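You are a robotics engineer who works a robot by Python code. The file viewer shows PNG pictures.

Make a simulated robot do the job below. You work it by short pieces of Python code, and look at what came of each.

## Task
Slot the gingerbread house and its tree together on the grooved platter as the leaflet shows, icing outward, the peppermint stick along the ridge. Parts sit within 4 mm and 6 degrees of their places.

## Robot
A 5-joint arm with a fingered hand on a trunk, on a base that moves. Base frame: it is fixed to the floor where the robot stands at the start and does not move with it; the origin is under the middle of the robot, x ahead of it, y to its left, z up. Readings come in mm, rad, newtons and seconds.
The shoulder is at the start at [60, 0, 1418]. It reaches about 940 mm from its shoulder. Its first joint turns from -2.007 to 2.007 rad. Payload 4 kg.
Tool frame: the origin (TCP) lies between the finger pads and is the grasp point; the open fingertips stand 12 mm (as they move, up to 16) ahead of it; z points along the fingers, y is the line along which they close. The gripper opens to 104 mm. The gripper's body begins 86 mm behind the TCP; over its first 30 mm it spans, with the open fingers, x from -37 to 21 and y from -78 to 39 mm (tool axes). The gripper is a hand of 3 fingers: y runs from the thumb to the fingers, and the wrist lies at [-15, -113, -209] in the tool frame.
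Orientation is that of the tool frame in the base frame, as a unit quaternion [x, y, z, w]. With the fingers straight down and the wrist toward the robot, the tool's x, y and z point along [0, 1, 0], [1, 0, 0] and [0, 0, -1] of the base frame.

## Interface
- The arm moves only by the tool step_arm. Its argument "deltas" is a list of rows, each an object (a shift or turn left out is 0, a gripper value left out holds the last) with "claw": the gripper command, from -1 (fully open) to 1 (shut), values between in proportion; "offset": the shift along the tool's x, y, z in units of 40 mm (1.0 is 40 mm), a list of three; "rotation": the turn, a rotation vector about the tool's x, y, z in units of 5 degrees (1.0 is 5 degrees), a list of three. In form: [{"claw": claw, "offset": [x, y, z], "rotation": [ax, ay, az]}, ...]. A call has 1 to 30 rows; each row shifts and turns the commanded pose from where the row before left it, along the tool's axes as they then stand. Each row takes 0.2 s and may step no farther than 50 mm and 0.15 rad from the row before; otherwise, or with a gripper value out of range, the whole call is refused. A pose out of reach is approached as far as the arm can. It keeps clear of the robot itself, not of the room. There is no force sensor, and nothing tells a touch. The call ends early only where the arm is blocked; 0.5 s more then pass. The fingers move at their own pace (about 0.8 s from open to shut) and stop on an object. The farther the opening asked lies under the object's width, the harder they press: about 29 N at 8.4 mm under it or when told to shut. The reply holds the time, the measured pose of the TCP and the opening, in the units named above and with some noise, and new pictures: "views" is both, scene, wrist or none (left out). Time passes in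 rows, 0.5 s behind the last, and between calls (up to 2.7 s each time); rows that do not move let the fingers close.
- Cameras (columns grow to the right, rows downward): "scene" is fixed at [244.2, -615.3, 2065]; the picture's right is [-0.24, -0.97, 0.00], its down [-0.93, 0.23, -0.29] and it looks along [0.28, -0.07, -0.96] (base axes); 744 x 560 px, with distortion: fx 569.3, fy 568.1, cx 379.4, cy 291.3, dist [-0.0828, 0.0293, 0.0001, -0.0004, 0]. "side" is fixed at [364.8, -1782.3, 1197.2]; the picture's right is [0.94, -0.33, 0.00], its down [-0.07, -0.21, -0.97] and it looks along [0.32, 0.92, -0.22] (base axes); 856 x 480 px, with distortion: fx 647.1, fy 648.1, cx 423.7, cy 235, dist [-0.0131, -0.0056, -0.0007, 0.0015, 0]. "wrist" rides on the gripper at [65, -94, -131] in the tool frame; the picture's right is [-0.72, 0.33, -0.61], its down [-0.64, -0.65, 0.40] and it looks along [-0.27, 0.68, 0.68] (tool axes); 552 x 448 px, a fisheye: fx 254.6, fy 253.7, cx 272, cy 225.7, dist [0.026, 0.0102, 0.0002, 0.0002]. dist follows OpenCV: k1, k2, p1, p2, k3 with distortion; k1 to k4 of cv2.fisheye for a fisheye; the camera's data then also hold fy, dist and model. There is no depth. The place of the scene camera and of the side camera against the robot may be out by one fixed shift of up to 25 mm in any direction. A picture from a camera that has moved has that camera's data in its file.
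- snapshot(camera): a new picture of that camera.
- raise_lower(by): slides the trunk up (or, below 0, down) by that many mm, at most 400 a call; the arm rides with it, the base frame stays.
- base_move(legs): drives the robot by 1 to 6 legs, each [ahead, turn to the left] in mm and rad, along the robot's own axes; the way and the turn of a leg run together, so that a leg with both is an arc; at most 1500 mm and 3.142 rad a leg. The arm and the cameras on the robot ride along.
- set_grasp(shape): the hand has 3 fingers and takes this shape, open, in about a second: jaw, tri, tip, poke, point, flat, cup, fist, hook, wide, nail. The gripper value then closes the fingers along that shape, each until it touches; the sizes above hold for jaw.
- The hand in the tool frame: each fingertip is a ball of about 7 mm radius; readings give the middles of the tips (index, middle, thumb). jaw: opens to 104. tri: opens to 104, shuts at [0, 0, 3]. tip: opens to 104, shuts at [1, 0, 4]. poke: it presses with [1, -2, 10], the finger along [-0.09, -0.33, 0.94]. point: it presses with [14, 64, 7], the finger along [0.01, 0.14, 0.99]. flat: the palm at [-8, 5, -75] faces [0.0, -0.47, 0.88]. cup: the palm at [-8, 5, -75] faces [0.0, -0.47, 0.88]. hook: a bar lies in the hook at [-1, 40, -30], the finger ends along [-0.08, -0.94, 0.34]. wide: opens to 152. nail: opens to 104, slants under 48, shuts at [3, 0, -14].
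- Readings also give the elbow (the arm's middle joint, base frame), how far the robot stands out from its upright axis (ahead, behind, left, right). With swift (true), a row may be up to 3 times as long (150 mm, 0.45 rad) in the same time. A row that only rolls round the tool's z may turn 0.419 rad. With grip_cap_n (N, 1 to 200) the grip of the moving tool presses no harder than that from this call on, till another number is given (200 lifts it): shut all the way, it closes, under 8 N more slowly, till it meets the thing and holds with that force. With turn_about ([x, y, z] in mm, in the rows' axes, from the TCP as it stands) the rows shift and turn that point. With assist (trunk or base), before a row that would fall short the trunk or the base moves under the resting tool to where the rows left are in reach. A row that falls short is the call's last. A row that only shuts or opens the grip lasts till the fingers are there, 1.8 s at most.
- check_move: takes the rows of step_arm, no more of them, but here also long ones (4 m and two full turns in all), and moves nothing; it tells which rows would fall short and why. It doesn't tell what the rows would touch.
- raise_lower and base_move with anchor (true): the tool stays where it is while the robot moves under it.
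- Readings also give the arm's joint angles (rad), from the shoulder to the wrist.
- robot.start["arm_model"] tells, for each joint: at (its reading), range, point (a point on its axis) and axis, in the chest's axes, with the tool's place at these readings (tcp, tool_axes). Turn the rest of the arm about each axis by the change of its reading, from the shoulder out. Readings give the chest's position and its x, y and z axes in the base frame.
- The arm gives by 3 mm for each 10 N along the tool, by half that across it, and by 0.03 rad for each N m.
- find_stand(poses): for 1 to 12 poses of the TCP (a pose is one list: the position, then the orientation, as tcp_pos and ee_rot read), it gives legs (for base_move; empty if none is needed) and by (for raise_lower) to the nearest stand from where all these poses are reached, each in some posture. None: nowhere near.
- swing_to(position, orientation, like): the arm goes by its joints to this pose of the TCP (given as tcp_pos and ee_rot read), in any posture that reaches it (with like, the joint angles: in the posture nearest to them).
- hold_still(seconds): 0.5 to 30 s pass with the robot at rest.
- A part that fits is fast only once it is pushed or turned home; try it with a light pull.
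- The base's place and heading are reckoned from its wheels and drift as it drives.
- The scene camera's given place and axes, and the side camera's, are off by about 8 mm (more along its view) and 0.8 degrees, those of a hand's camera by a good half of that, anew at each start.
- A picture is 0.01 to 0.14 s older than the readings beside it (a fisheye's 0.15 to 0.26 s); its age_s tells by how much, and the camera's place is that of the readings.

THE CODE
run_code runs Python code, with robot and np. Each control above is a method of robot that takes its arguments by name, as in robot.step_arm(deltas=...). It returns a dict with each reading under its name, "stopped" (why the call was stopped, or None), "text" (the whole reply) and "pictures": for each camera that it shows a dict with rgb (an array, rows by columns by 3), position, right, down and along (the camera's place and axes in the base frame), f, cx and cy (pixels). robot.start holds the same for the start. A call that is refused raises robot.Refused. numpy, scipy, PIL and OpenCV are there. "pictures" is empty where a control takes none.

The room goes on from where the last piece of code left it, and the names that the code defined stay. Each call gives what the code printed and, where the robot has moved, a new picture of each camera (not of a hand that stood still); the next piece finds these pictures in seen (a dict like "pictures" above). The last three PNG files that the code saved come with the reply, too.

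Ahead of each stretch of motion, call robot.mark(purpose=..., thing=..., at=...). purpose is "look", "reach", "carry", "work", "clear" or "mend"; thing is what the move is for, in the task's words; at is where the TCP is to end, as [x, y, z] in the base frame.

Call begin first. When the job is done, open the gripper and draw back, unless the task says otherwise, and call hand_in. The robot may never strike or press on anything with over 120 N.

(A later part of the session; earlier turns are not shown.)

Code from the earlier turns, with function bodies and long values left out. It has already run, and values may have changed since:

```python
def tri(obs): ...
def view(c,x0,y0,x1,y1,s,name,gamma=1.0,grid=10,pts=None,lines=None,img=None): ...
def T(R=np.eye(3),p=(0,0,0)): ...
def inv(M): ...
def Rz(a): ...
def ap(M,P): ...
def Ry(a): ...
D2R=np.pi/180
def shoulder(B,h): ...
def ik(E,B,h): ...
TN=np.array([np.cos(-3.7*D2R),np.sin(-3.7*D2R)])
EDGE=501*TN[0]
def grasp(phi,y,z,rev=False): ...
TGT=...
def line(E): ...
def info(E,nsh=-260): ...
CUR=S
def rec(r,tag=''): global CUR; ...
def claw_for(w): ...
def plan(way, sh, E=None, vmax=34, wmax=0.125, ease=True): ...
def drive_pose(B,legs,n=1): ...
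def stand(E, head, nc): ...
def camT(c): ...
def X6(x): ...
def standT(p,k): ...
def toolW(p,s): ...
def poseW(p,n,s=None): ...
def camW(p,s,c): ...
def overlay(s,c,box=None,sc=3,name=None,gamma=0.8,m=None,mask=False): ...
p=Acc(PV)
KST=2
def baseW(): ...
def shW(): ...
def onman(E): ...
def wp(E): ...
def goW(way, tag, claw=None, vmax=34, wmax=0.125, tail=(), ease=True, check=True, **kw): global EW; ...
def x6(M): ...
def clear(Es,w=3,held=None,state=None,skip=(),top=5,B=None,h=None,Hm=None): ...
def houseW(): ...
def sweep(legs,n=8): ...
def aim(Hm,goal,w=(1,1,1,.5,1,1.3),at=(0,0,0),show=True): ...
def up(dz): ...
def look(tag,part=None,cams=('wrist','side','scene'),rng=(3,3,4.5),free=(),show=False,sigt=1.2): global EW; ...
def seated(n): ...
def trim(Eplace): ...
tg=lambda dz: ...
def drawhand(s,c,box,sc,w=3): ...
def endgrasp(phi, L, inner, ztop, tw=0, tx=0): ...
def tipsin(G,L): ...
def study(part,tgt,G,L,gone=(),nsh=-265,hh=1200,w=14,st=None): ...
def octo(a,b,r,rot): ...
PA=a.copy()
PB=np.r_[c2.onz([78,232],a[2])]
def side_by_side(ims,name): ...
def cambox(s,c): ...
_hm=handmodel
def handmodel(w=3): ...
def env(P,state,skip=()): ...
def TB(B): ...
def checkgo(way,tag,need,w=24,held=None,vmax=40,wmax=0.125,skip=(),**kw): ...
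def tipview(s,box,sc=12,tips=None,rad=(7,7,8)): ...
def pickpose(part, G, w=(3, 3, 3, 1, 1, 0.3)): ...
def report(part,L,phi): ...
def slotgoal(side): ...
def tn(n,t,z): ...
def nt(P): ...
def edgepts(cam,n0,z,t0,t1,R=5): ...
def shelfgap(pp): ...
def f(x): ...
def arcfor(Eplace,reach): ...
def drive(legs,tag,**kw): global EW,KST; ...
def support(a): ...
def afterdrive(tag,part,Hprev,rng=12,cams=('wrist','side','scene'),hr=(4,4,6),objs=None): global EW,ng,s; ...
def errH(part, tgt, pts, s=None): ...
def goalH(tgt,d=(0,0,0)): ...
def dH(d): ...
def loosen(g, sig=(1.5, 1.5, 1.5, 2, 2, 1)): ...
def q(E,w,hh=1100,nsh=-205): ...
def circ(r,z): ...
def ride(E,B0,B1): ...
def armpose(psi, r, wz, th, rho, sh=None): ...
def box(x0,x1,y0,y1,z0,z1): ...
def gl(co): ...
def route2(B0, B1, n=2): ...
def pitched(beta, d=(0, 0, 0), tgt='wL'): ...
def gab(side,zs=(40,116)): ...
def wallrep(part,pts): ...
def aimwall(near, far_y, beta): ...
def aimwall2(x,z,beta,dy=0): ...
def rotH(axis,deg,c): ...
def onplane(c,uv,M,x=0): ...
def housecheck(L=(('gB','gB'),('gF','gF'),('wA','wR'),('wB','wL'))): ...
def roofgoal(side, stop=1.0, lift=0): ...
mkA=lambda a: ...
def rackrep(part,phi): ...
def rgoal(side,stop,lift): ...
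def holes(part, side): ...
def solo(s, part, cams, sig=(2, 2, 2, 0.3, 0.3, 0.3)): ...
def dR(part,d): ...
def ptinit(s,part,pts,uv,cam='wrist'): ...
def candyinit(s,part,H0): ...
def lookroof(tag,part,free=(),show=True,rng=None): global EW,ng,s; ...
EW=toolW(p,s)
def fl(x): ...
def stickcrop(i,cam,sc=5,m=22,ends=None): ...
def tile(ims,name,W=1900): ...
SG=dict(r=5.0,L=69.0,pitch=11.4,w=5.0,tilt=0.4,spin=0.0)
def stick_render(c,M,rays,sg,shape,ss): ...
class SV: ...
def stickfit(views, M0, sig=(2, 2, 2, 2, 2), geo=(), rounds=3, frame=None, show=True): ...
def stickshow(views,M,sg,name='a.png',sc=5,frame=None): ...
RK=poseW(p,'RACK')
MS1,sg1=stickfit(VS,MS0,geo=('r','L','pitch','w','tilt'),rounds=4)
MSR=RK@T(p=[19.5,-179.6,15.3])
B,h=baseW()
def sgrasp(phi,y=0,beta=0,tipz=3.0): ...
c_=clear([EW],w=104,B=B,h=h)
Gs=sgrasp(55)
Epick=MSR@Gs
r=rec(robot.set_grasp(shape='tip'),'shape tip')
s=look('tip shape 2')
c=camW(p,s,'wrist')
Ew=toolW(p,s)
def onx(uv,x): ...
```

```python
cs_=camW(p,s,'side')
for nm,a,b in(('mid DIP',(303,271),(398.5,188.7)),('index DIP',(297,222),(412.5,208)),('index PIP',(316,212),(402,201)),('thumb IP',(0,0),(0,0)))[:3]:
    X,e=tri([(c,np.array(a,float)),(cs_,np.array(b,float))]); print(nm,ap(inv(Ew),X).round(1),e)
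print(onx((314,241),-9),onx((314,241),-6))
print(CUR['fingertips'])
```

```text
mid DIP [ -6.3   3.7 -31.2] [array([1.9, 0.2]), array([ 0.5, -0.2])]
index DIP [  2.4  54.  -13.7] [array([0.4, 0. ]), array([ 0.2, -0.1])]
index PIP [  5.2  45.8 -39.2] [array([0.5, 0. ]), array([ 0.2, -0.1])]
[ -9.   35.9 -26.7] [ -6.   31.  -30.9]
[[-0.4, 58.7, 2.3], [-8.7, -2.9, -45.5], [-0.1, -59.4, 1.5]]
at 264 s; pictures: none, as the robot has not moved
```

```python
_hm_jaw=_hm
def _hm_tip(w=3):
    P,r,n=_hm_jaw(w); k=(n!='middle')&(n!='index'); g=max(w,3)/2
    C=[('index',[0,6.5+g,3],[2,15+g*.8,-11],7),('index',[2,15+g*.8,-11],[5,26+g*.45,-36],8.3),('index',[5,26+g*.45,-36],[12,27,-82],9.5),
       ('middle',[-8.7,-2.9,-45.5],[-7.5,3.5,-30],7.5),('middle',[-7.5,3.5,-30],[-10,32,-32],8.3),('middle',[-10,32,-32],[-16,27,-82],9.5)]
    return np.r_[P[k],np.concatenate([np.linspace(a,b,7) for _,a,b,_r in C])],np.r_[r[k],np.repeat([c_[3] for c_ in C],7)],np.r_[n[k],np.repeat([c_[0] for c_ in C],7)]
_hm=_hm_tip
_env0=env
def env(P,state,skip=()):
    o=_env0(P,state,skip); Q=ap(inv(MSR),P); q_=np.c_[abs(Q[:,0])-11.5,abs(abs(Q[:,1])-42)-4.5,Q[:,2]-3]
    if 'cradle' not in skip: o['cradle']=np.linalg.norm(np.maximum(q_,0),axis=1)+np.minimum(q_.max(1),0)
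    return o
Gs=sgrasp(50,-8); Epick=MSR@Gs; Epl=houseW()@TGT['st']@Gs
B,h=baseW()
def arcto(Et,dh,L0):
    # one arc with the turn dh whose end puts the shoulder on the arm line of Et
    w,d=line(Et); nrm=np.array([-d[1],d[0]]); B,h=baseW()
    f=lambda L:(w[:2]-shoulder(drive_pose(B,np.array([[L,dh]]))[-1],h)[:2])@nrm
    from scipy.optimize import brentq
    L=brentq(f,L0-400,L0+400); return np.array([[L,dh]]),drive_pose(B,np.array([[L,dh]]))[-1]
lg,B1=arcto(Epick,7.5*D2R,-450); print(lg,B1[:2].round(0),B1[2]/D2R,B1[:2]@TN-EDGE); print(ik(Epick,B1,h))
clear(sweep(lg,12),w=104)
clear([Epick],w=24,B=B1,h=h,top=8)
B2=stand(Epl,60*D2R,-300); print(B2,ik(Epl,B2,h)); route2(B1,B2)
clear([Epl],w=10,B=B2,h=h,top=8)
uv=camT(s['wrist'])
cp=s['wrist']; ct=inv(toolW(p,s))@camT(camW(p,s,'wrist'))
print(camW(p,s,'wrist').proj(ap(toolW(p,s)@inv(Gs),[[0,y,0] for y in(-70,-40,-20,0,35,70)])).round(0))
```

```text
[[-489.742    0.131]] [ 112. -865.] 86.10917881001637 -332.6557450160088
(array([ 0.775,  0.736,  2.1  , -0.725,  1.103]), np.float64(410.49590733172863), np.float64(-0.0001232980349072483))
  clear: index-rA 54.6@0, thumb-rA 58.2@1, thumb-rB 58.2@1, index-wA 63.9@0, index-disc 70.5@3
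  clear: middle-stick 2.6@0, middle-cradle 4.0@0, thumb-stick 6.0@0, index-stick 6.5@0, index-rack 8.3@0, thumb-rack 8.4@0, middle-rack 11.0@0, index-table 12.9@0
[195.815 -70.486   1.047] (array([1.767, 1.072, 0.852, 0.186, 1.104]), np.float64(662.9324739040707), np.float64(-0.0001232719464615401))
legs [[682.0, -0.4], [120.0, -25.7]] n from -332 to -300
  clear: index-rA -2.8@0, thumb-rB -1.8@0, index-rB 6.6@0, thumb-rA 6.7@0, middle-rA 7.4@0, middle-rB 10.1@0, middle-gF 13.7@0, thumb-gF 26.8@0
[[352. 300.]
 [307. 292.]
 [279. 287.]
 [252. 281.]
 [211. 272.]
 [177. 263.]]
at 264 s; pictures: none, as the robot has not moved
```

```python
robot.mark(purpose='reach',thing='peppermint stick',at=[float(a) for a in ap(inv(standT(p,KST)),Epick[:3,3])])
r=drive(lg,'drive stick'); s=afterdrive('stand stick',None,None,rng=14)
B,h=baseW(); print(B[:2].round(1),B[2]/D2R,B[:2]@TN-EDGE,h,'trim',trim(Epick)[0])
overlay(s,'wrist',None,2,'a.png')
```

```text
drive stick t 267.1 stop None tcp [722.5, -916.9, 1009.1] w 96.9 q [ 1.74   0.452  2.023 -0.182  2.072] base [102.4, -874.4, 1.542] chest [102.0, -872.9, 1107.9]
relocate [ 0.51  2.   -2.    0.  ] 247
stand stick/wr n226 0.30
   d_90 [-0.21  0.23  0.11  0.01  0.02 -0.03] +- [0.58 0.57 0.59 0.1  0.1  0.1 ]
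   stand15 [11.59  8.05 -0.23 -0.    0.01 -1.83] +- [0.96 2.29 0.47 0.04 0.04 0.16]
stand stick/wr n224 0.30 | stand stick/si n734 0.17 | stand stick/sc n1216 0.15
   d_90 [-0.22  0.24  0.11  0.01  0.02 -0.04] +- [0.58 0.57 0.59 0.1  0.1  0.1 ]
   stand15 [11.66  8.01 -0.24 -0.    0.01 -1.82] +- [0.97 2.3  0.47 0.04 0.04 0.16]
[ 113.9 -864.9] 86.17574703409036 -330.4668968389966 1107.6617445504457 trim 2.0345023598798
at 268 s; pictures: scene, wrist, side, a.png
```

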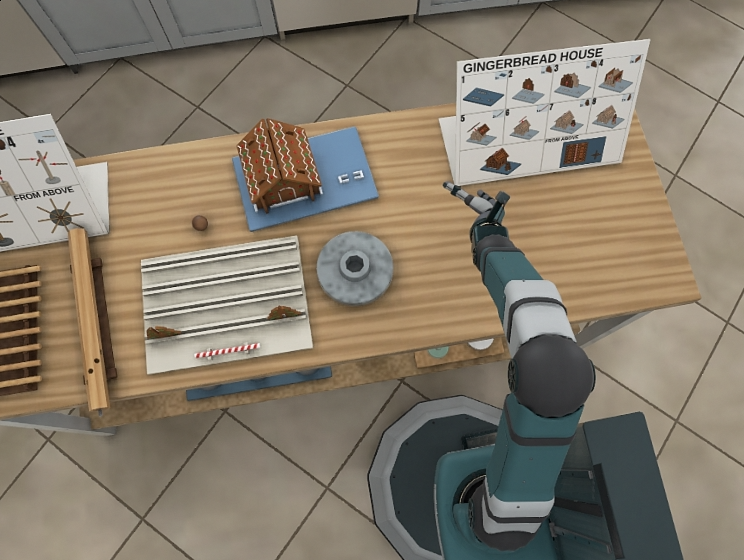

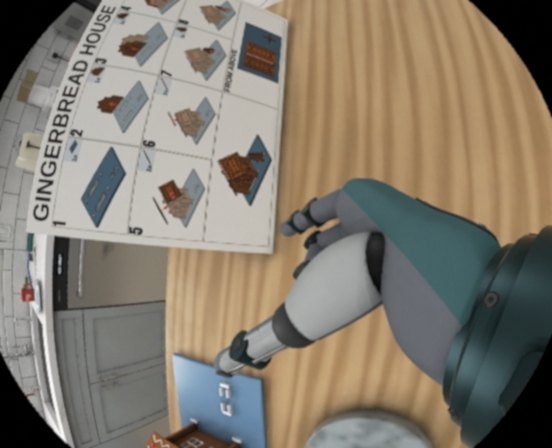

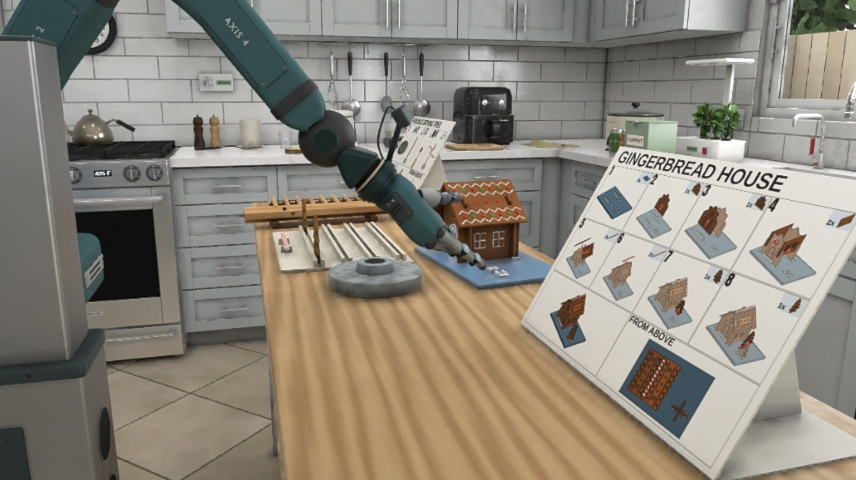

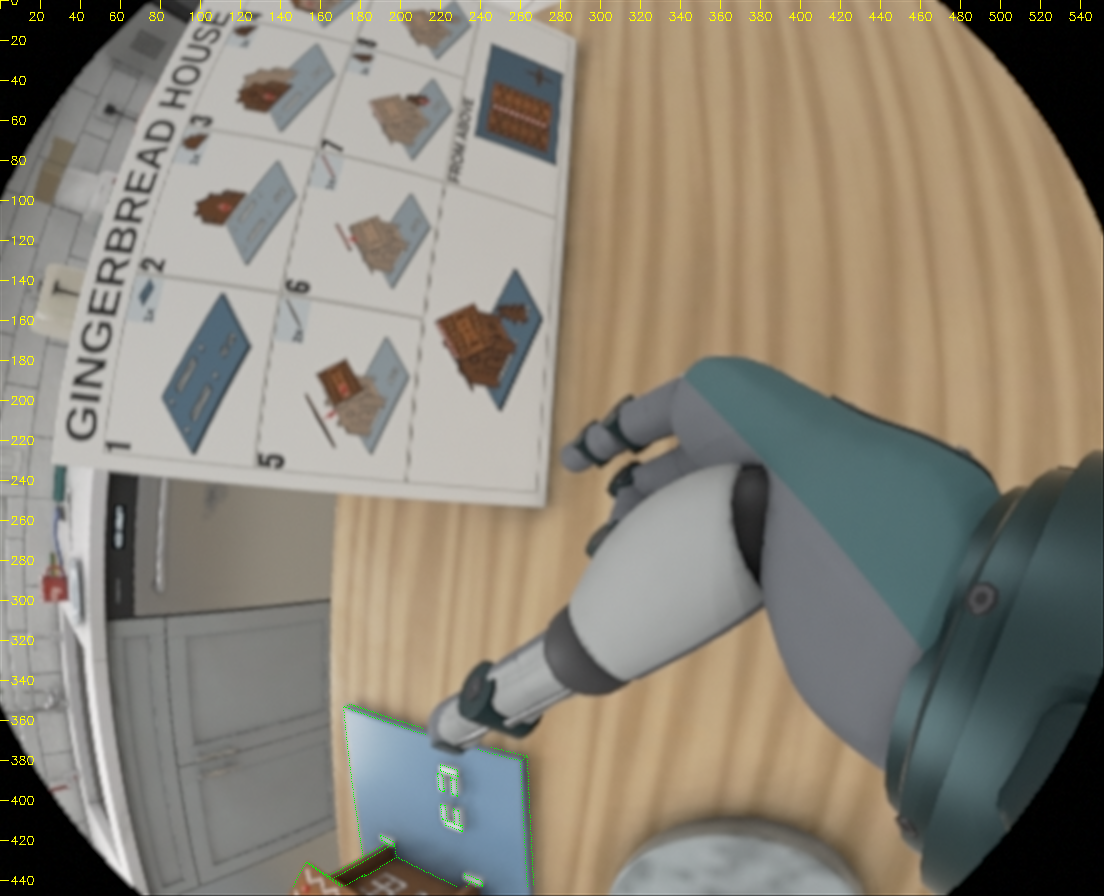

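```python
Ep=aim(inv(Gs),MSR,w=(3,3,3,1,.5,1),at=Gs[:3,3]); P0,th0,rho0=wp(EW); P1,th1,rho1=wp(up(40)@Ep); print(P0,th0/D2R,rho0/D2R,P1,th1/D2R,rho1/D2R)
way=[(np.array([630,-640,1022.]),0.5*(th0+th1),0.5*(rho0+rho1)),(np.array([545,-430,985.]),th1,rho1+0.1*(rho0-rho1)),(P1,th1,rho1)]
Pp=plan(way,shW(),onman(EW),44,0.125); print(len(Pp))
ws=np.linspace(100,26,len(Pp)); n_=len(Pp)
for a,b in((0,n_//2),(n_//2,3*n_//4),(3*n_//4,n_)): clear(Pp[a:b],w=ws[max(a-2,0)],B=B,h=h)
```

```text
best reachable error [ 0.   -0.   -0.    0.03  0.13  0.07]
[ 732.926 -928.478 1007.486] 131.39657088334323 118.69013266404903 [ 537.485 -378.171  924.8  ] 120.96515787193056 63.32299434682858
16
  clear: index-disc 83.3@6, middle-disc 99.1@6, index-table 101.6@0, index-leaflet 108.4@0, thumb-tB 115.1@7
  clear: index-tB 29.3@3, middle-tB 45.6@3, thumb-tB 59.8@2, index-disc 93.0@0, palm-tB 94.7@3
  clear: middle-tB 29.1@0, palm-tB 33.0@2, index-rack 36.1@3, index-tB 37.6@0, index-stick 39.1@3
at 268 s; pictures: none, as the robot has not moved
```

```python
robot.mark(purpose='reach',thing='peppermint stick',at=[float(a) for a in ap(inv(standT(p,KST)),Ep[:3,3])])
r=goW(way,'pre stick',claw=(claw_for(96),claw_for(26)),vmax=44,tail=[None,None])
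s=look('pre stick',free=['stand%d'%KST],show=True)
VS=[SV(s,'wrist',MSR,usemask=True)]
overlay(s,'wrist',None,2,'b.png')
stickshow(VS,MSR,SG)
```

```text
rows 16 joint margins [0.24 0.55 0.21 1.37 0.96] max wrist dist 421 off 0.00 deg
pre stick t 271.9 stop None tcp [509.1, -371.9, 926.3] w 24.0 q [ 0.771  0.621  2.131 -0.646  1.107] base [102.4, -874.2, 1.54] chest [102.0, -873.3, 1107.9]
  reading - plan (tool axes) mm [ 1.5 -0.8  0. ] deg [-0.04  0.28  0.01] tips [[0.1, 20.2, 4.1], [-9.3, -3.8, -47.1], [-1.3, -21.5, 2.7]]
pre stick/wr n1394 0.22 | pre stick/si n933 0.18 | pre stick/sc n1193 0.15
   d_91 [ 0.    0.01 -0.    0.02 -0.08  0.02] +- [0.52 0.6  0.55 0.1  0.05 0.08]
   stand15 [11.49  8.8   0.   -0.01  0.   -1.77] +- [1.31 1.29 0.42 0.04 0.04 0.12]
  tool against plan [ 1.79 -0.61 -0.11 -0.01  0.19 -0.01] d [ 0.    0.01 -0.    0.02 -0.08  0.02]
at 272 s; pictures: scene, wrist, side, b.png, a.png
```

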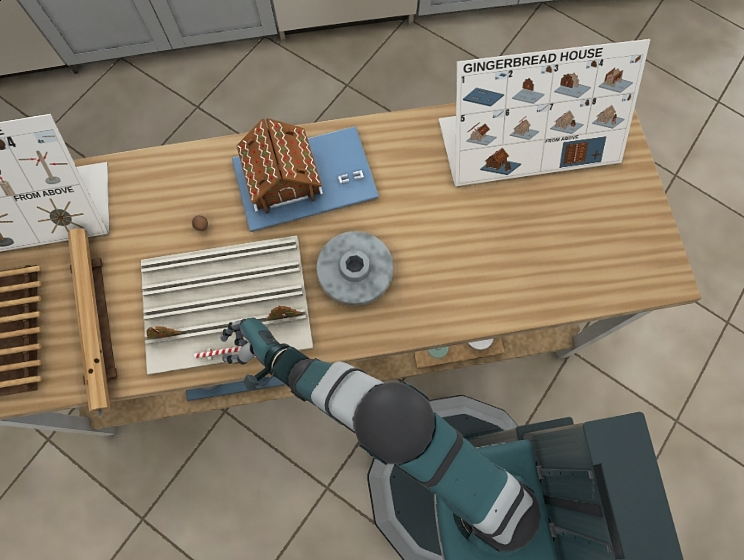

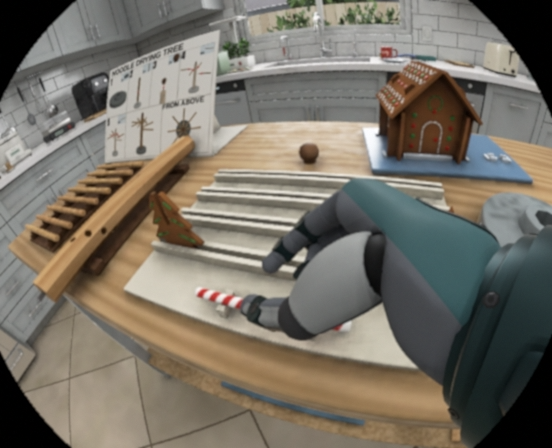

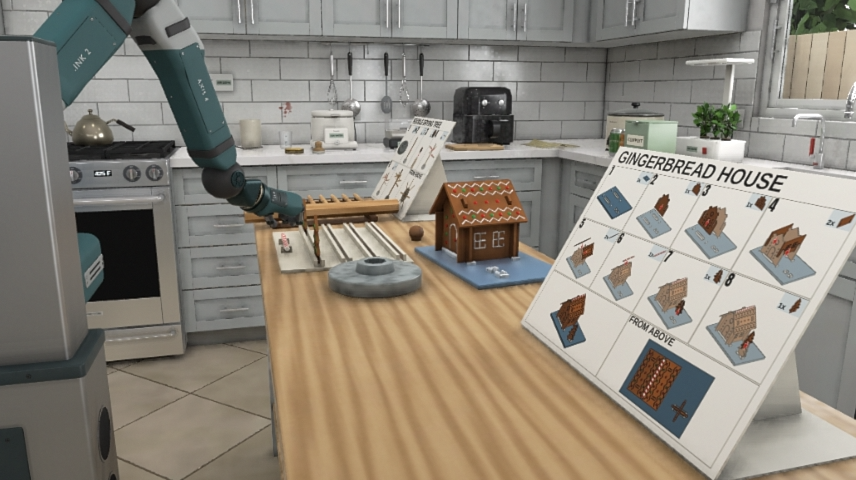

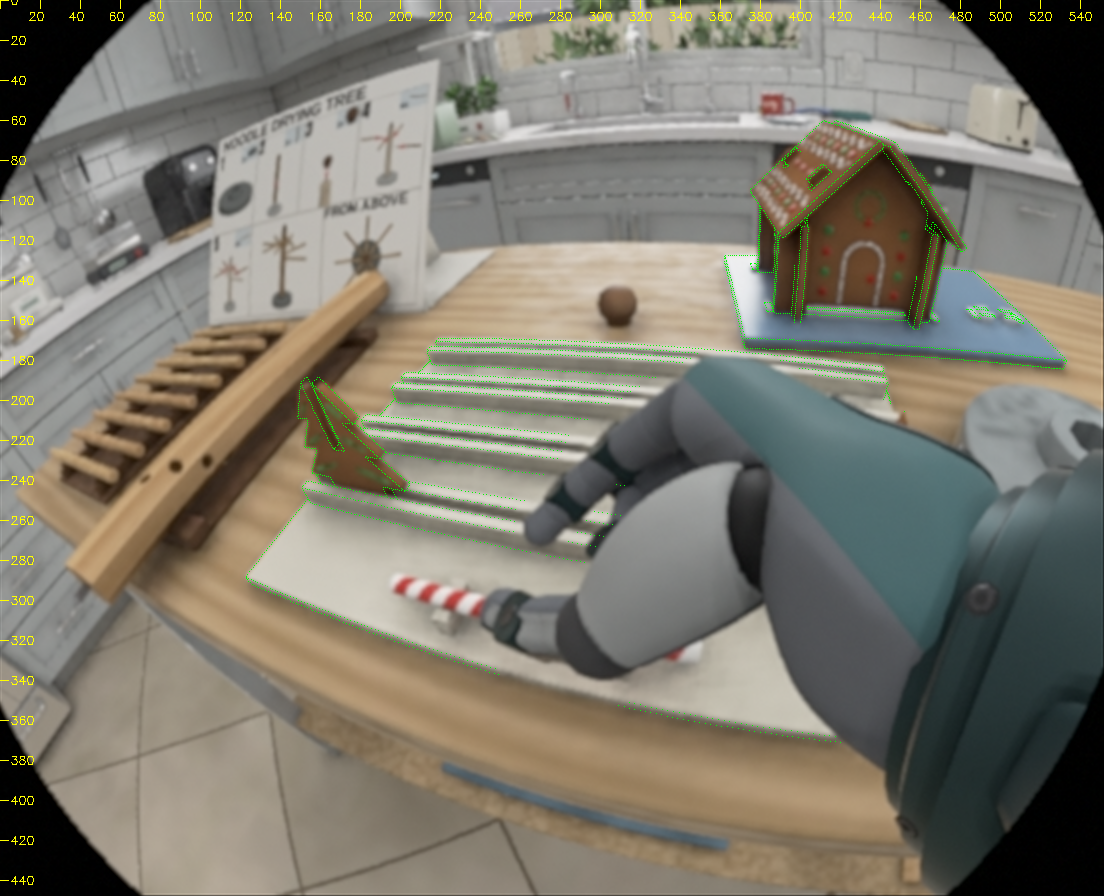

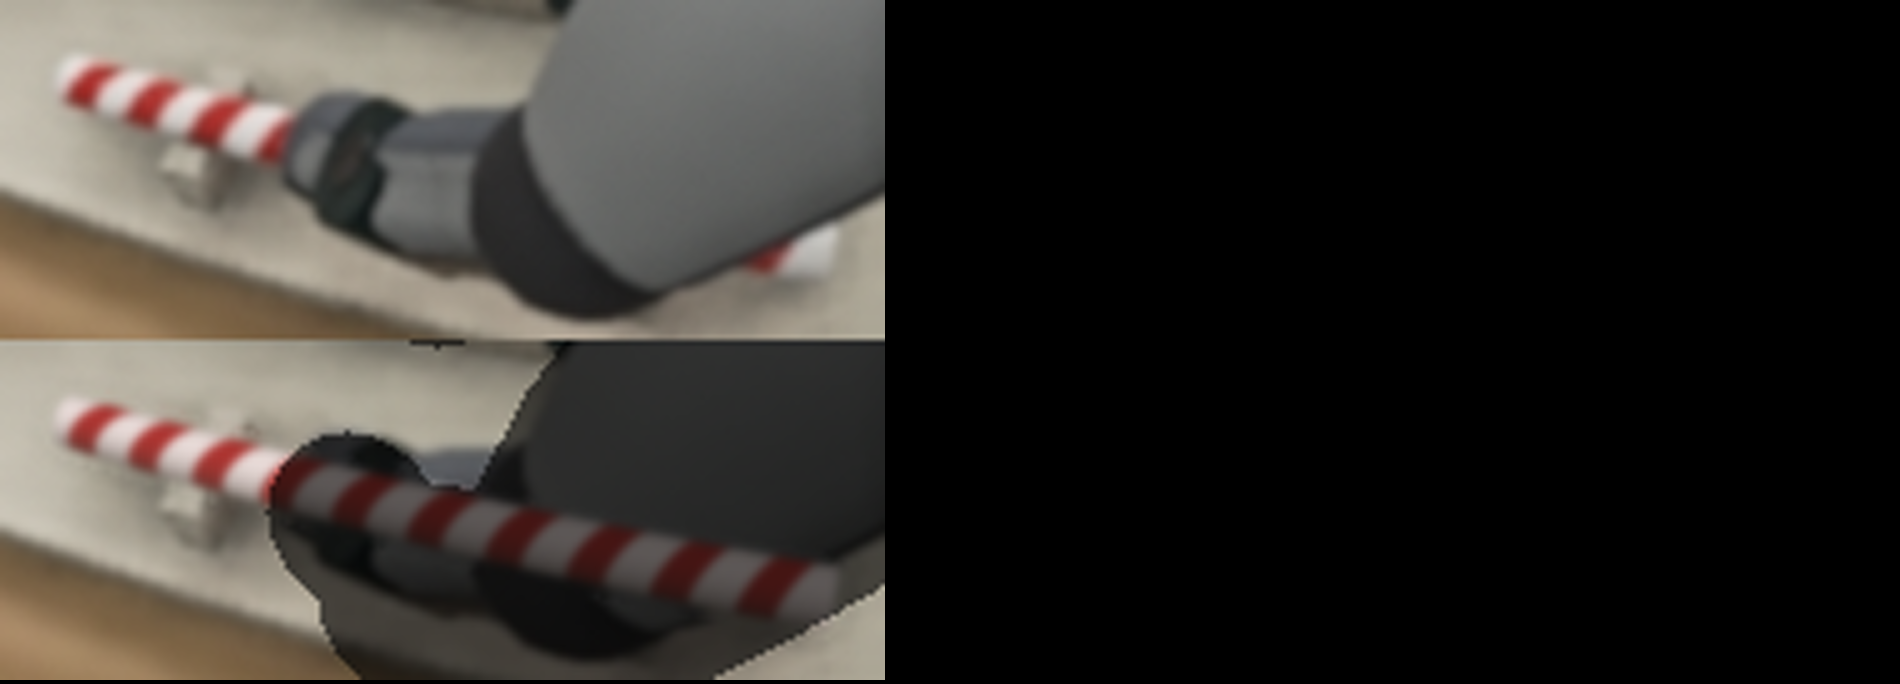

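```python
Gs=T(p=[0,0,0.3])@sgrasp(50,-8,tipz=3.5); Ep=aim(inv(Gs),MSR,w=(3,3,3,1,.5,1),at=Gs[:3,3])
Pp=plan([wp(Ep)],shW(),onman(EW),14); clear(Pp,w=26,B=B,h=h,top=7)
r=goW([Ep],'down stick',vmax=14,tail=[None,None])
s=look('down stick',free=['stand%d'%KST])
print('tips in stick frame',ap(inv(MSR)@EW,CUR['fingertips']).round(1))
VS=[SV(s,'wrist',MSR),SV(s,'scene',MSR)]; M_,sg_=stickfit(VS[:1],MSR,sig=(.7,2,.7,.2,.2),rounds=2)
tile([view(s['wrist'],160,210,380,350,5,None),view(camW(p,s,'side'),250,200,330,270,9,None,pts=ap(EW,CUR['fingertips'])),view(camW(p,s,'scene'),185,315,275,375,9,None,pts=ap(EW,CUR['fingertips']))],'a.png')
```

```text
best reachable error [ 0.   -0.   -0.    0.01  0.05  0.03]
  clear: middle-stick 3.2@3, middle-cradle 4.7@3, thumb-stick 7.0@3, index-stick 7.5@3, index-rack 8.9@3, thumb-rack 9.1@3, middle-rack 11.4@3
rows 4 joint margins [1.18 0.95 0.44 1.28 1.89] max wrist dist 408 off 0.00 deg
down stick t 273.1 stop None tcp [512.6, -376.1, 885.7] w 24.2 q [ 0.778  0.728  2.107 -0.721  1.1  ] base [102.4, -874.2, 1.54] chest [100.4, -873.3, 1107.4]
  reading - plan (tool axes) mm [-0.8  2.  -1.2] deg [-0.04 -0.32  0.03] tips [[0.1, 20.2, 4.1], [-9.3, -3.8, -47.1], [-1.3, -21.5, 2.7]]
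  tool against plan [-0.51  1.74 -0.98 -0.04 -0.23 -0.03] d [-0.18  0.01  0.15 -0.05  0.03 -0.06]
tips in stick frame [[ 20.9  -8.1   0.1]
 [ -3.2 -53.3  26. ]
 [-20.9 -10.1  -0. ]]
stick fit [ 0.47  0.91 -0.01 -0.03  0.24  0.37] +- [0.18 0.21 0.27 0.13 0.1  0.07] rms [0.66]
at 273 s; pictures: scene, wrist, side, a.png
```

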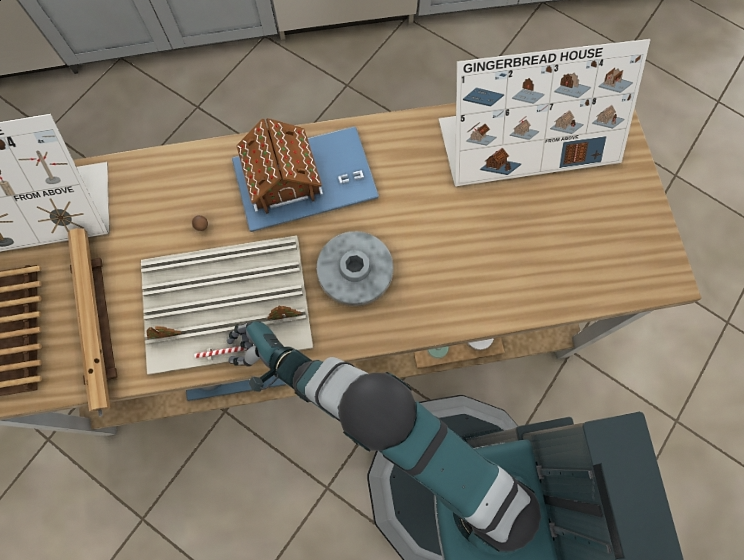

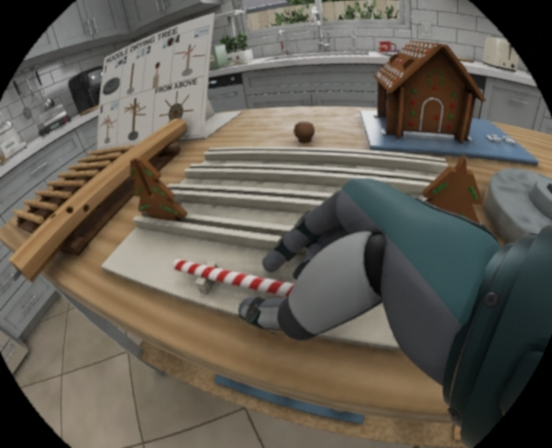

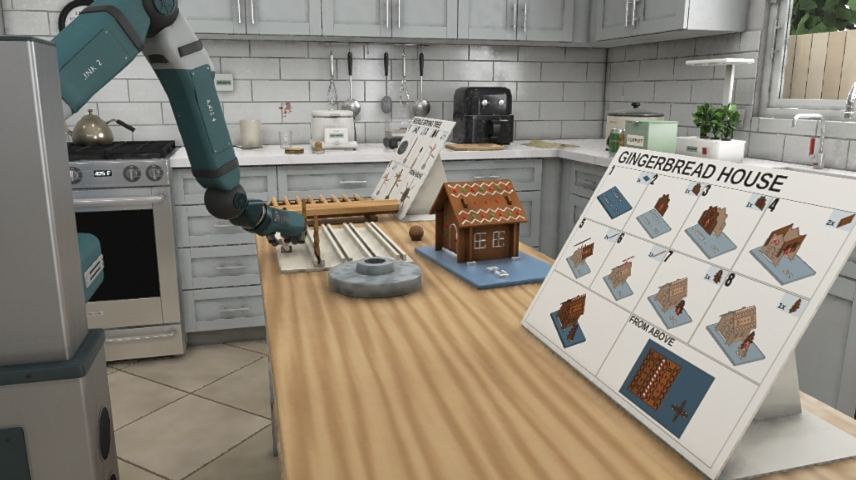

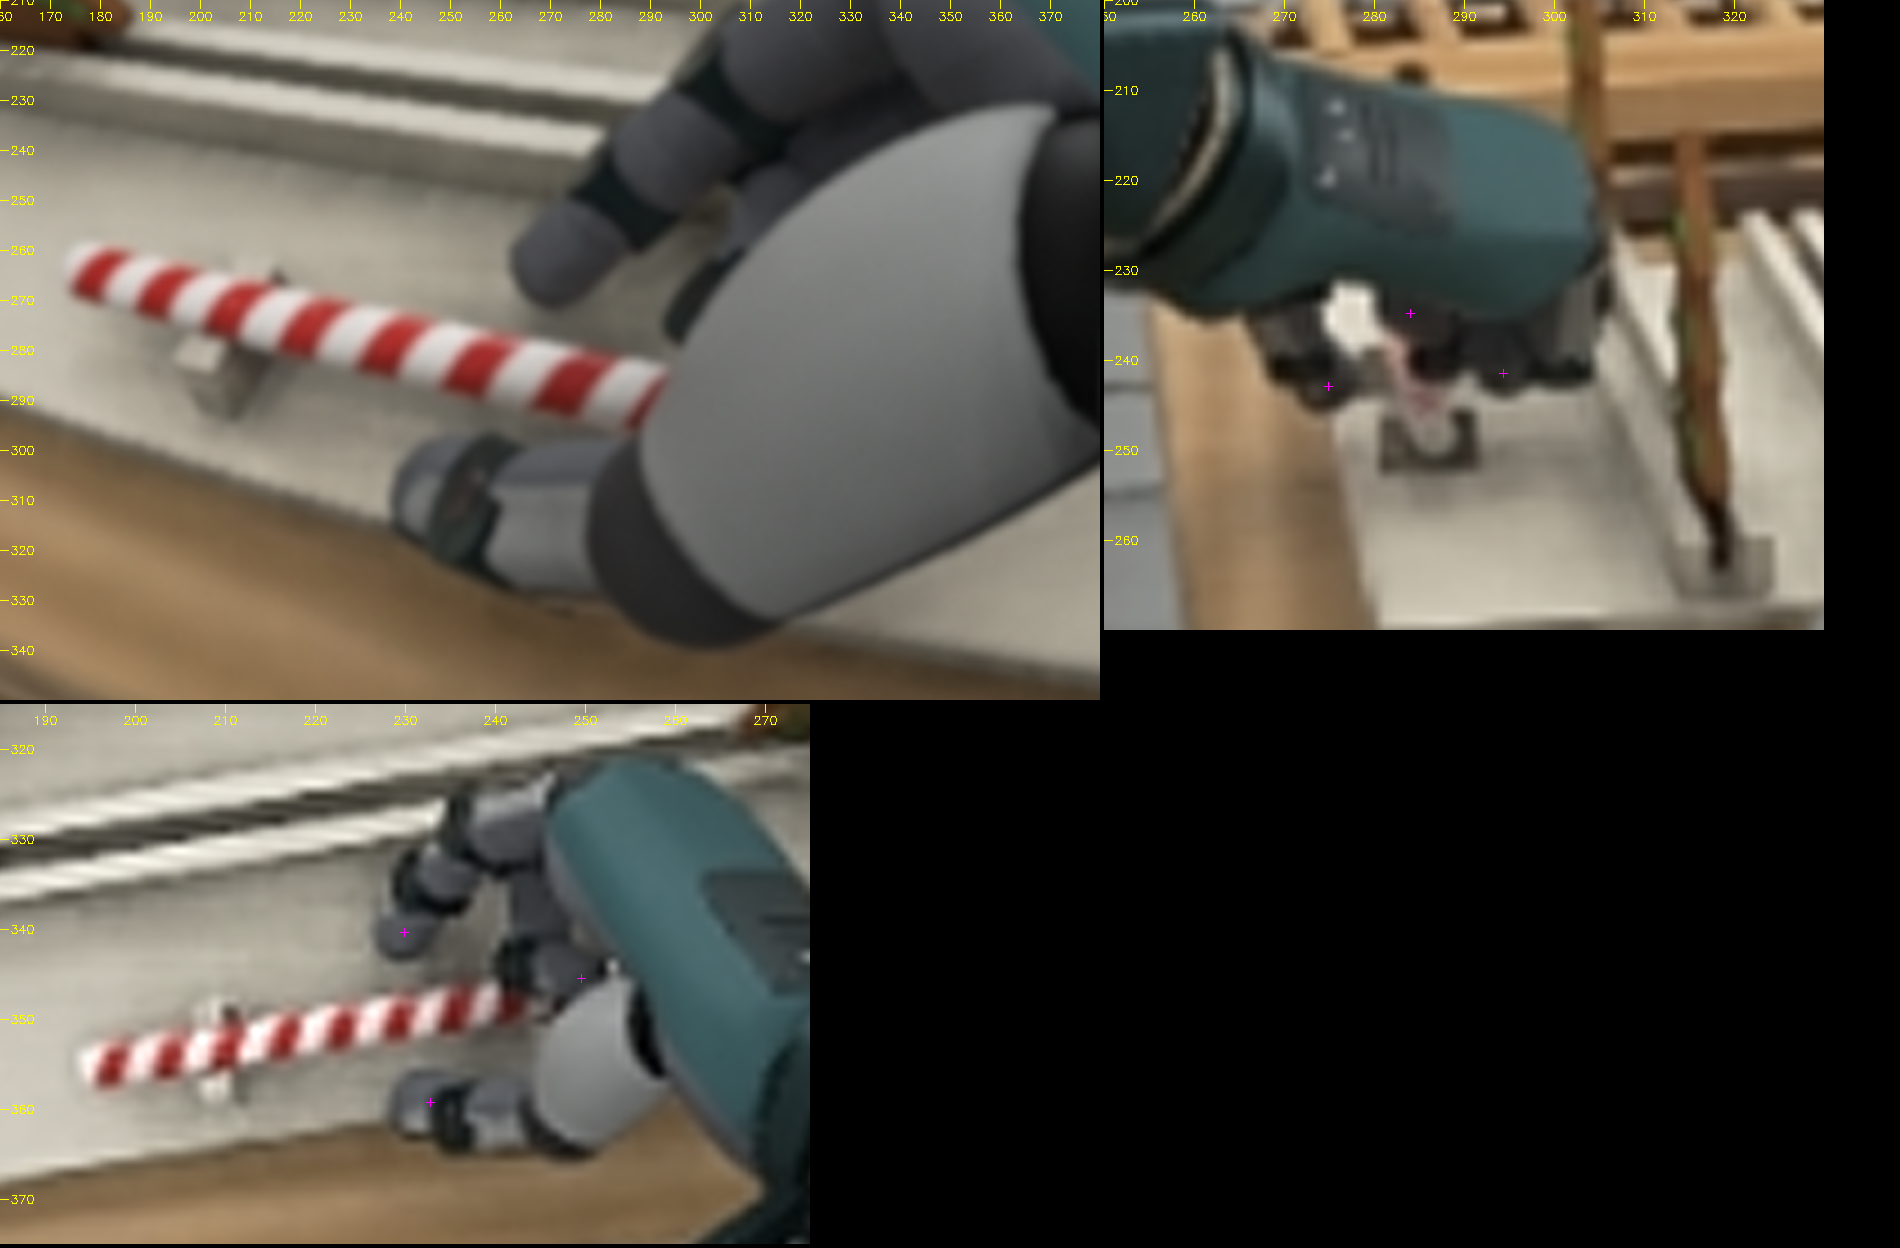

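```python
r=goW([],'grip stick',tail=[1.0,None,None],grip_cap_n=7)
s=look('grip stick')
print('tips in stick frame',ap(inv(MSR)@EW,CUR['fingertips']).round(1),CUR['grip_width'])
VS=[SV(s,'wrist',MSR),SV(s,'scene',MSR,extra=[[(224,320),(280,320),(280,375),(224,375)]],usemask=False)]; M_,sg_=stickfit(VS,MSR,sig=(1.5,2,1.5,2,3),rounds=2)
print('tips in fitted stick frame',ap(inv(M_)@EW,CUR['fingertips']).round(1))
stickshow(VS,M_,sg_,'b.png')
tile([view(s['wrist'],160,210,380,350,5,None),view(camW(p,s,'side'),250,200,330,270,9,None),view(camW(p,s,'scene'),185,315,275,375,9,None)],'a.png')
```

```text
grip stick t 274.9 stop None tcp [512.6, -376.0, 885.5] w 3.8 q [ 0.778  0.73   2.107 -0.721  1.1  ] base [102.4, -874.2, 1.54] chest [100.4, -873.2, 1107.4]
  reading - plan (tool axes) mm [-0.4  0.2 -0. ] deg [ 0.04 -0.05  0.17] tips [[1.0, 9.5, 3.9], [-9.1, -4.6, -54.5], [0.3, -10.3, 3.4]]
  tool against plan [-0.08  0.1   0.08  0.01 -0.    0.03] d [-0.18  0.08  0.05 -0.07  0.01 -0.1 ]
tips in stick frame [[ 10.2  -7.7   0.8]
 [ -3.9 -58.8  30.8]
 [ -9.6  -8.5   0.6]] 3.8
stick fit [ 0.69  0.91 -0.26  0.14  0.93  0.17] +- [0.14 0.16 0.2  0.15 0.14 0.06] rms [1.36, 0.72]
tips in fitted stick frame [[  9.4  -8.8   1.1]
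 [ -5.5 -59.6  31.2]
 [-10.4  -9.3   0.9]]
at 275 s; pictures: scene, wrist, side, b.png, a.png
```

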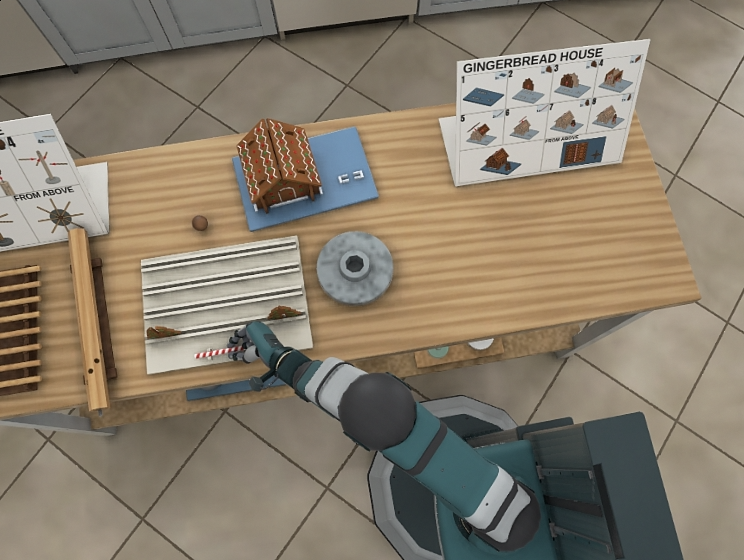

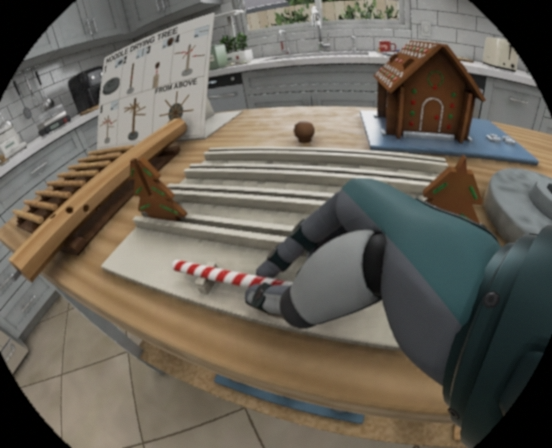

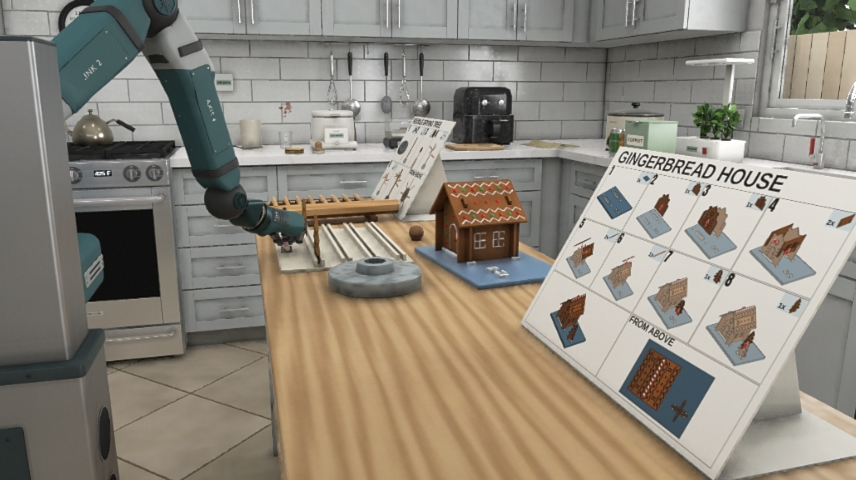

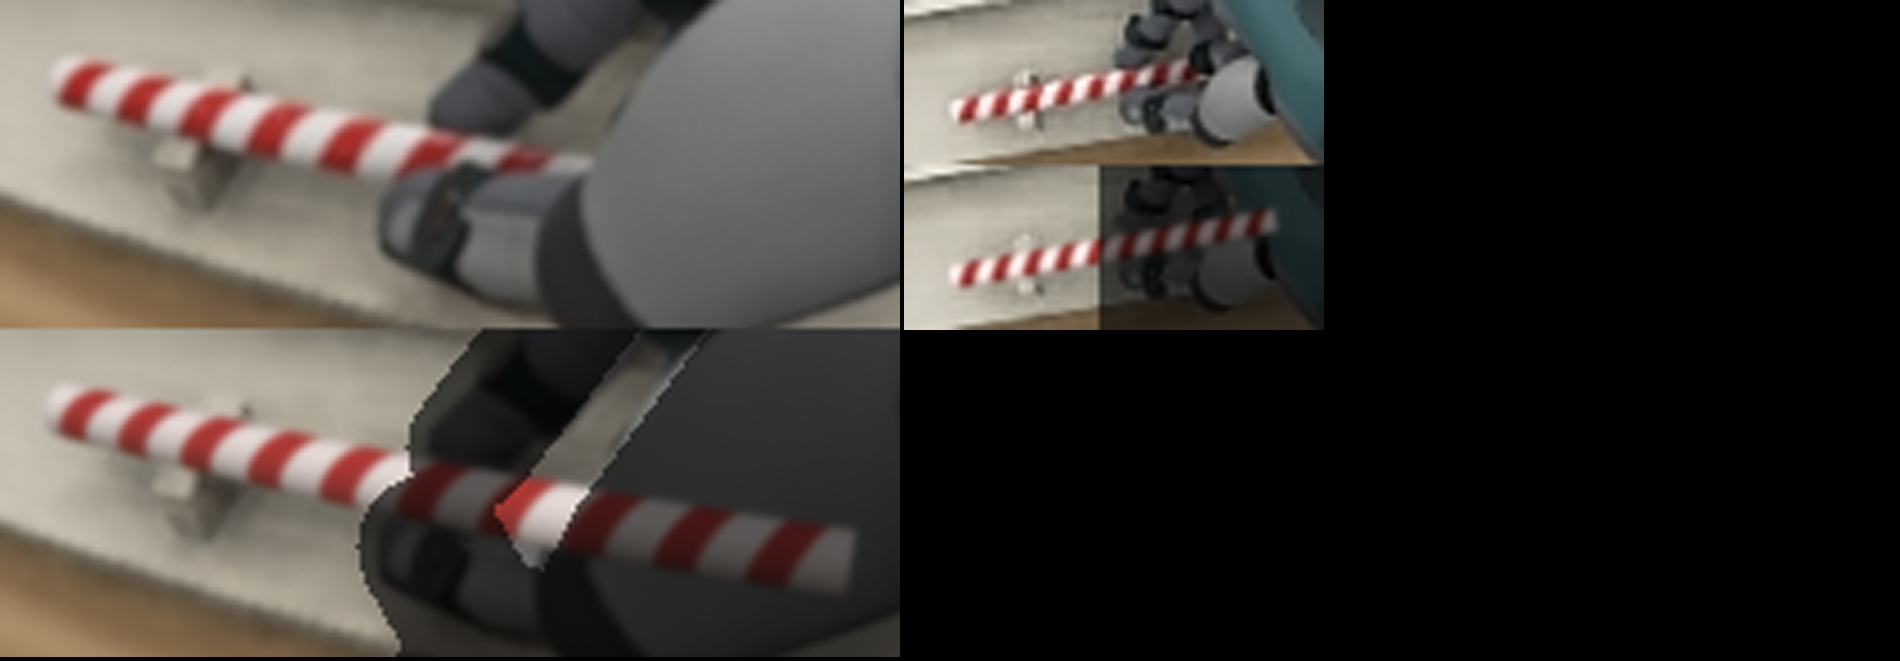

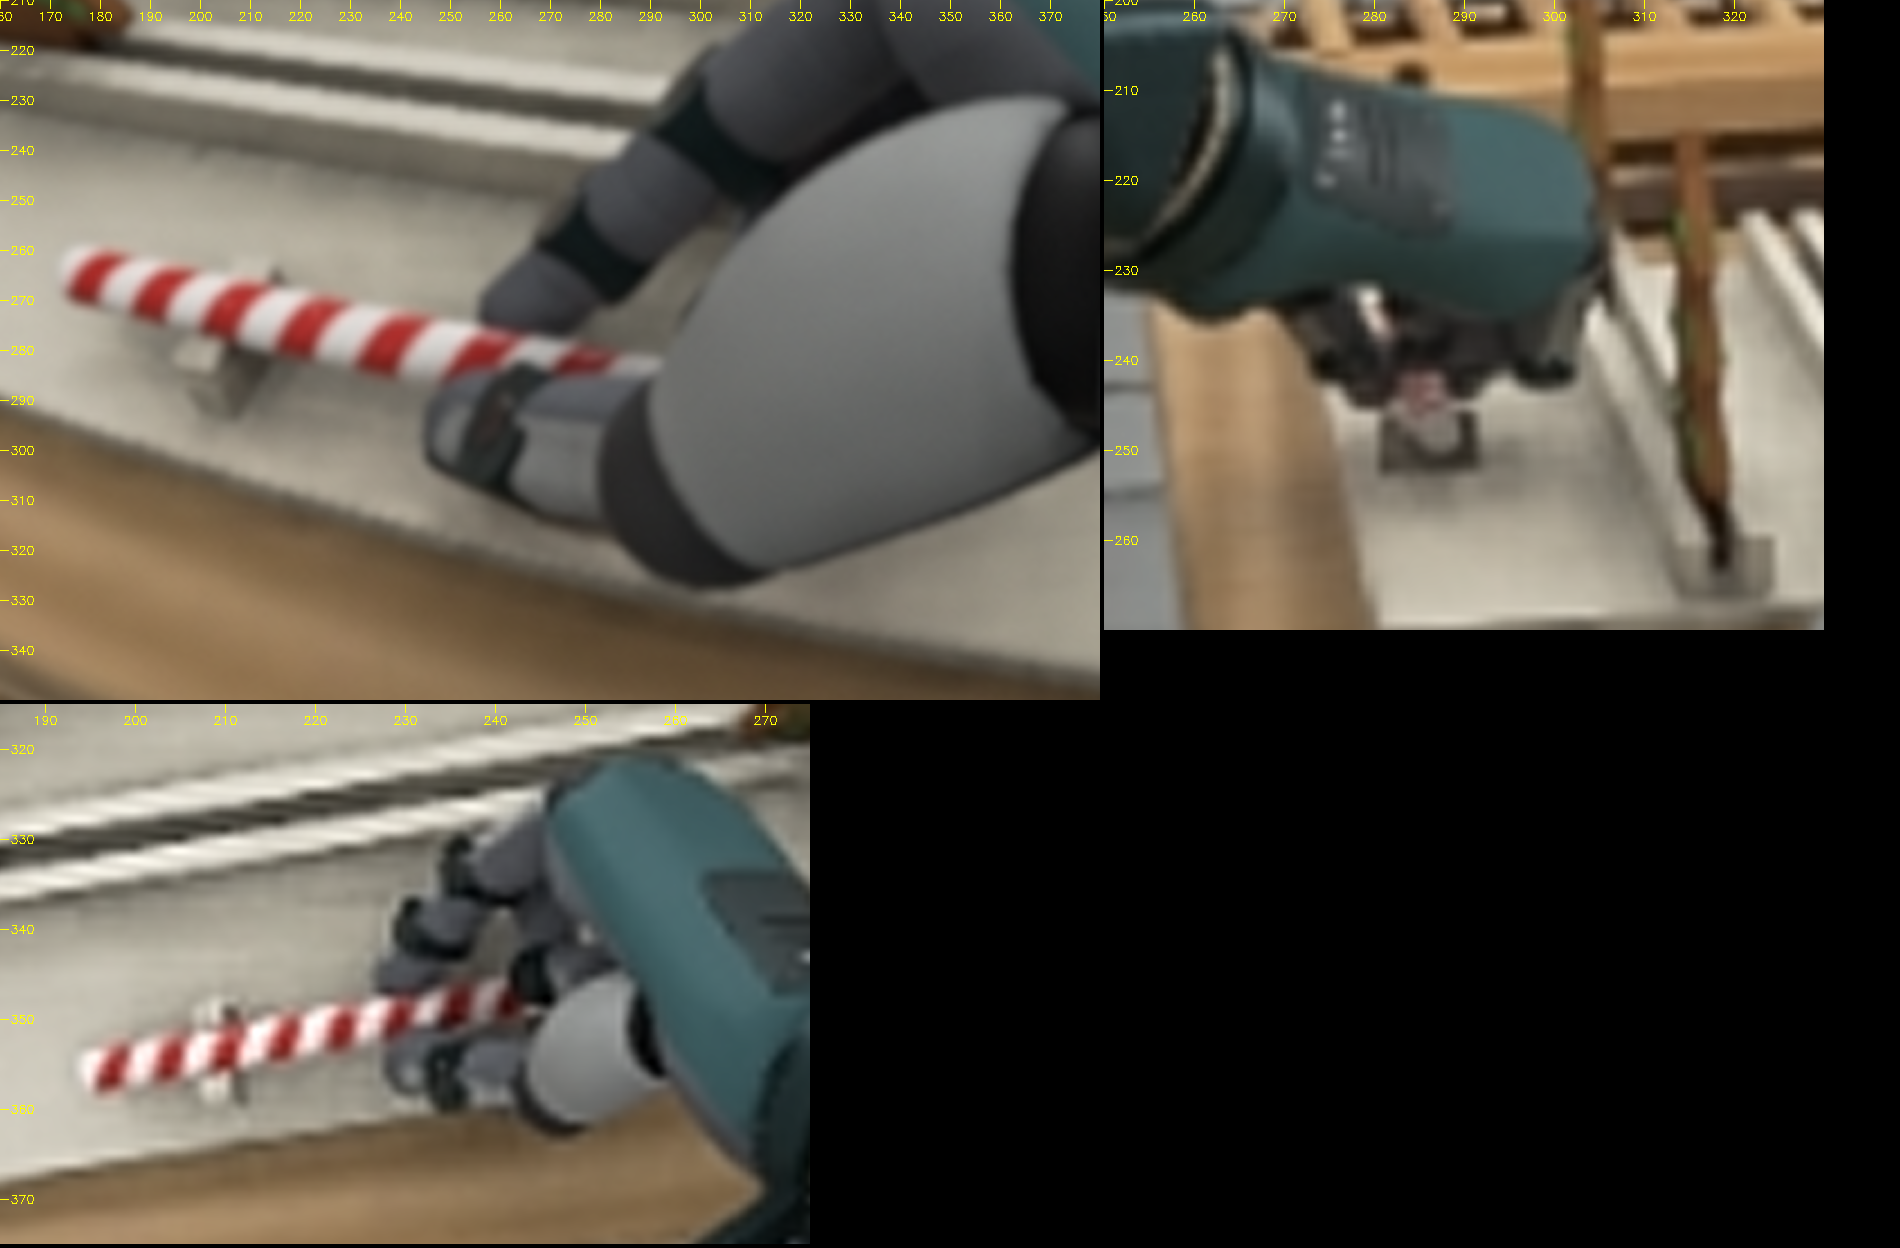

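```python
EXW=[[(243,200),(552,200),(552,448),(243,448)]]
VS=[SV(s,'wrist',MSR,extra=EXW,usemask=False),SV(s,'scene',MSR,extra=[[(226,320),(280,320),(280,375),(226,375)]],usemask=False)]; M_,sg_=stickfit(VS,MSR,sig=(1,2,.7,.5,2),rounds=2)
HS=inv(EW)@M_; HS0=HS.copy(); print('tips in stick frame',ap(inv(HS),CUR['fingertips']).round(1))
GOALS=houseW()@TGT['st']
robot.mark(purpose='carry',thing='peppermint stick',at=[float(a) for a in ap(inv(standT(p,KST)),(GOALS@inv(HS))[:3,3])])
r=goW([up(22)@EW],'lift stick',vmax=7,tail=[None,None])
s=look('lift stick')
def stickhand(s,HS,cams=('wrist',),ex={},sig=(.7,1,.7,6,4),rounds=3,name='b.png'):
    Ew=toolW(p,s); C=T(p=[0,-9,0]); M0=Ew@HS
    VS=[SV(s,c_,M0,extra=EXW if c_=='wrist' else ex.get(c_),usemask=(c_!='wrist' and c_ not in ex)) for c_ in cams]
    M,sg=stickfit(VS,M0,sig=sig,rounds=rounds); stickshow(VS,M,sg,name); H=inv(Ew)@M; SG['spin']=float(sg['spin'])
    print('  tips in stick frame',ap(inv(H),CUR['fingertips'])[[0,2]].round(1).tolist(),'change from the grip',x6(inv(HS0)@H).round(1)); return H
HS=stickhand(s,HS,('wrist','scene'))
tile([view(s['wrist'],160,210,380,350,5,None),view(camW(p,s,'side'),250,190,330,270,9,None)],'a.png')
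```

```text
stick fit [ 0.69  0.84 -0.08  0.09  0.97  0.2 ] +- [0.15 0.17 0.19 0.14 0.16 0.07] rms [0.4, 0.72]
tips in stick frame [[  9.4  -8.7   0.9]
 [ -5.6 -59.5  31. ]
 [-10.4  -9.2   0.7]]
rows 5 joint margins [1.17 0.98 0.45 1.29 1.9 ] max wrist dist 409 off 0.00 deg
lift stick t 276.4 stop None tcp [510.6, -376.0, 907.3] w 3.8 q [ 0.778  0.668  2.124 -0.677  1.1  ] base [102.4, -874.2, 1.54] chest [100.4, -873.2, 1107.4]
  reading - plan (tool axes) mm [-0.5 -1.9 -0. ] deg [0.16 0.03 0.14] tips [[1.0, 9.5, 3.9], [-7.5, -2.7, -58.2], [0.3, -10.3, 3.4]]
  tool against plan [-0.42 -0.2   0.05  0.15 -0.06  0.16] d [-0.06  1.42  0.32 -0.03 -0.09  0.09]
stick fit [-0.61 -0.03  0.42 -0.69  1.82  0.38] +- [0.15 0.17 0.19 0.15 0.16 0.07] rms [0.41, 0.67]
  tips in stick frame [[9.7, -9.0, 0.4], [-10.1, -8.8, 0.2]] change from the grip [-0.6 -0.   0.4 -0.7 -0.   1.8]
at 276 s; pictures: scene, wrist, side, b.png, a.png
```

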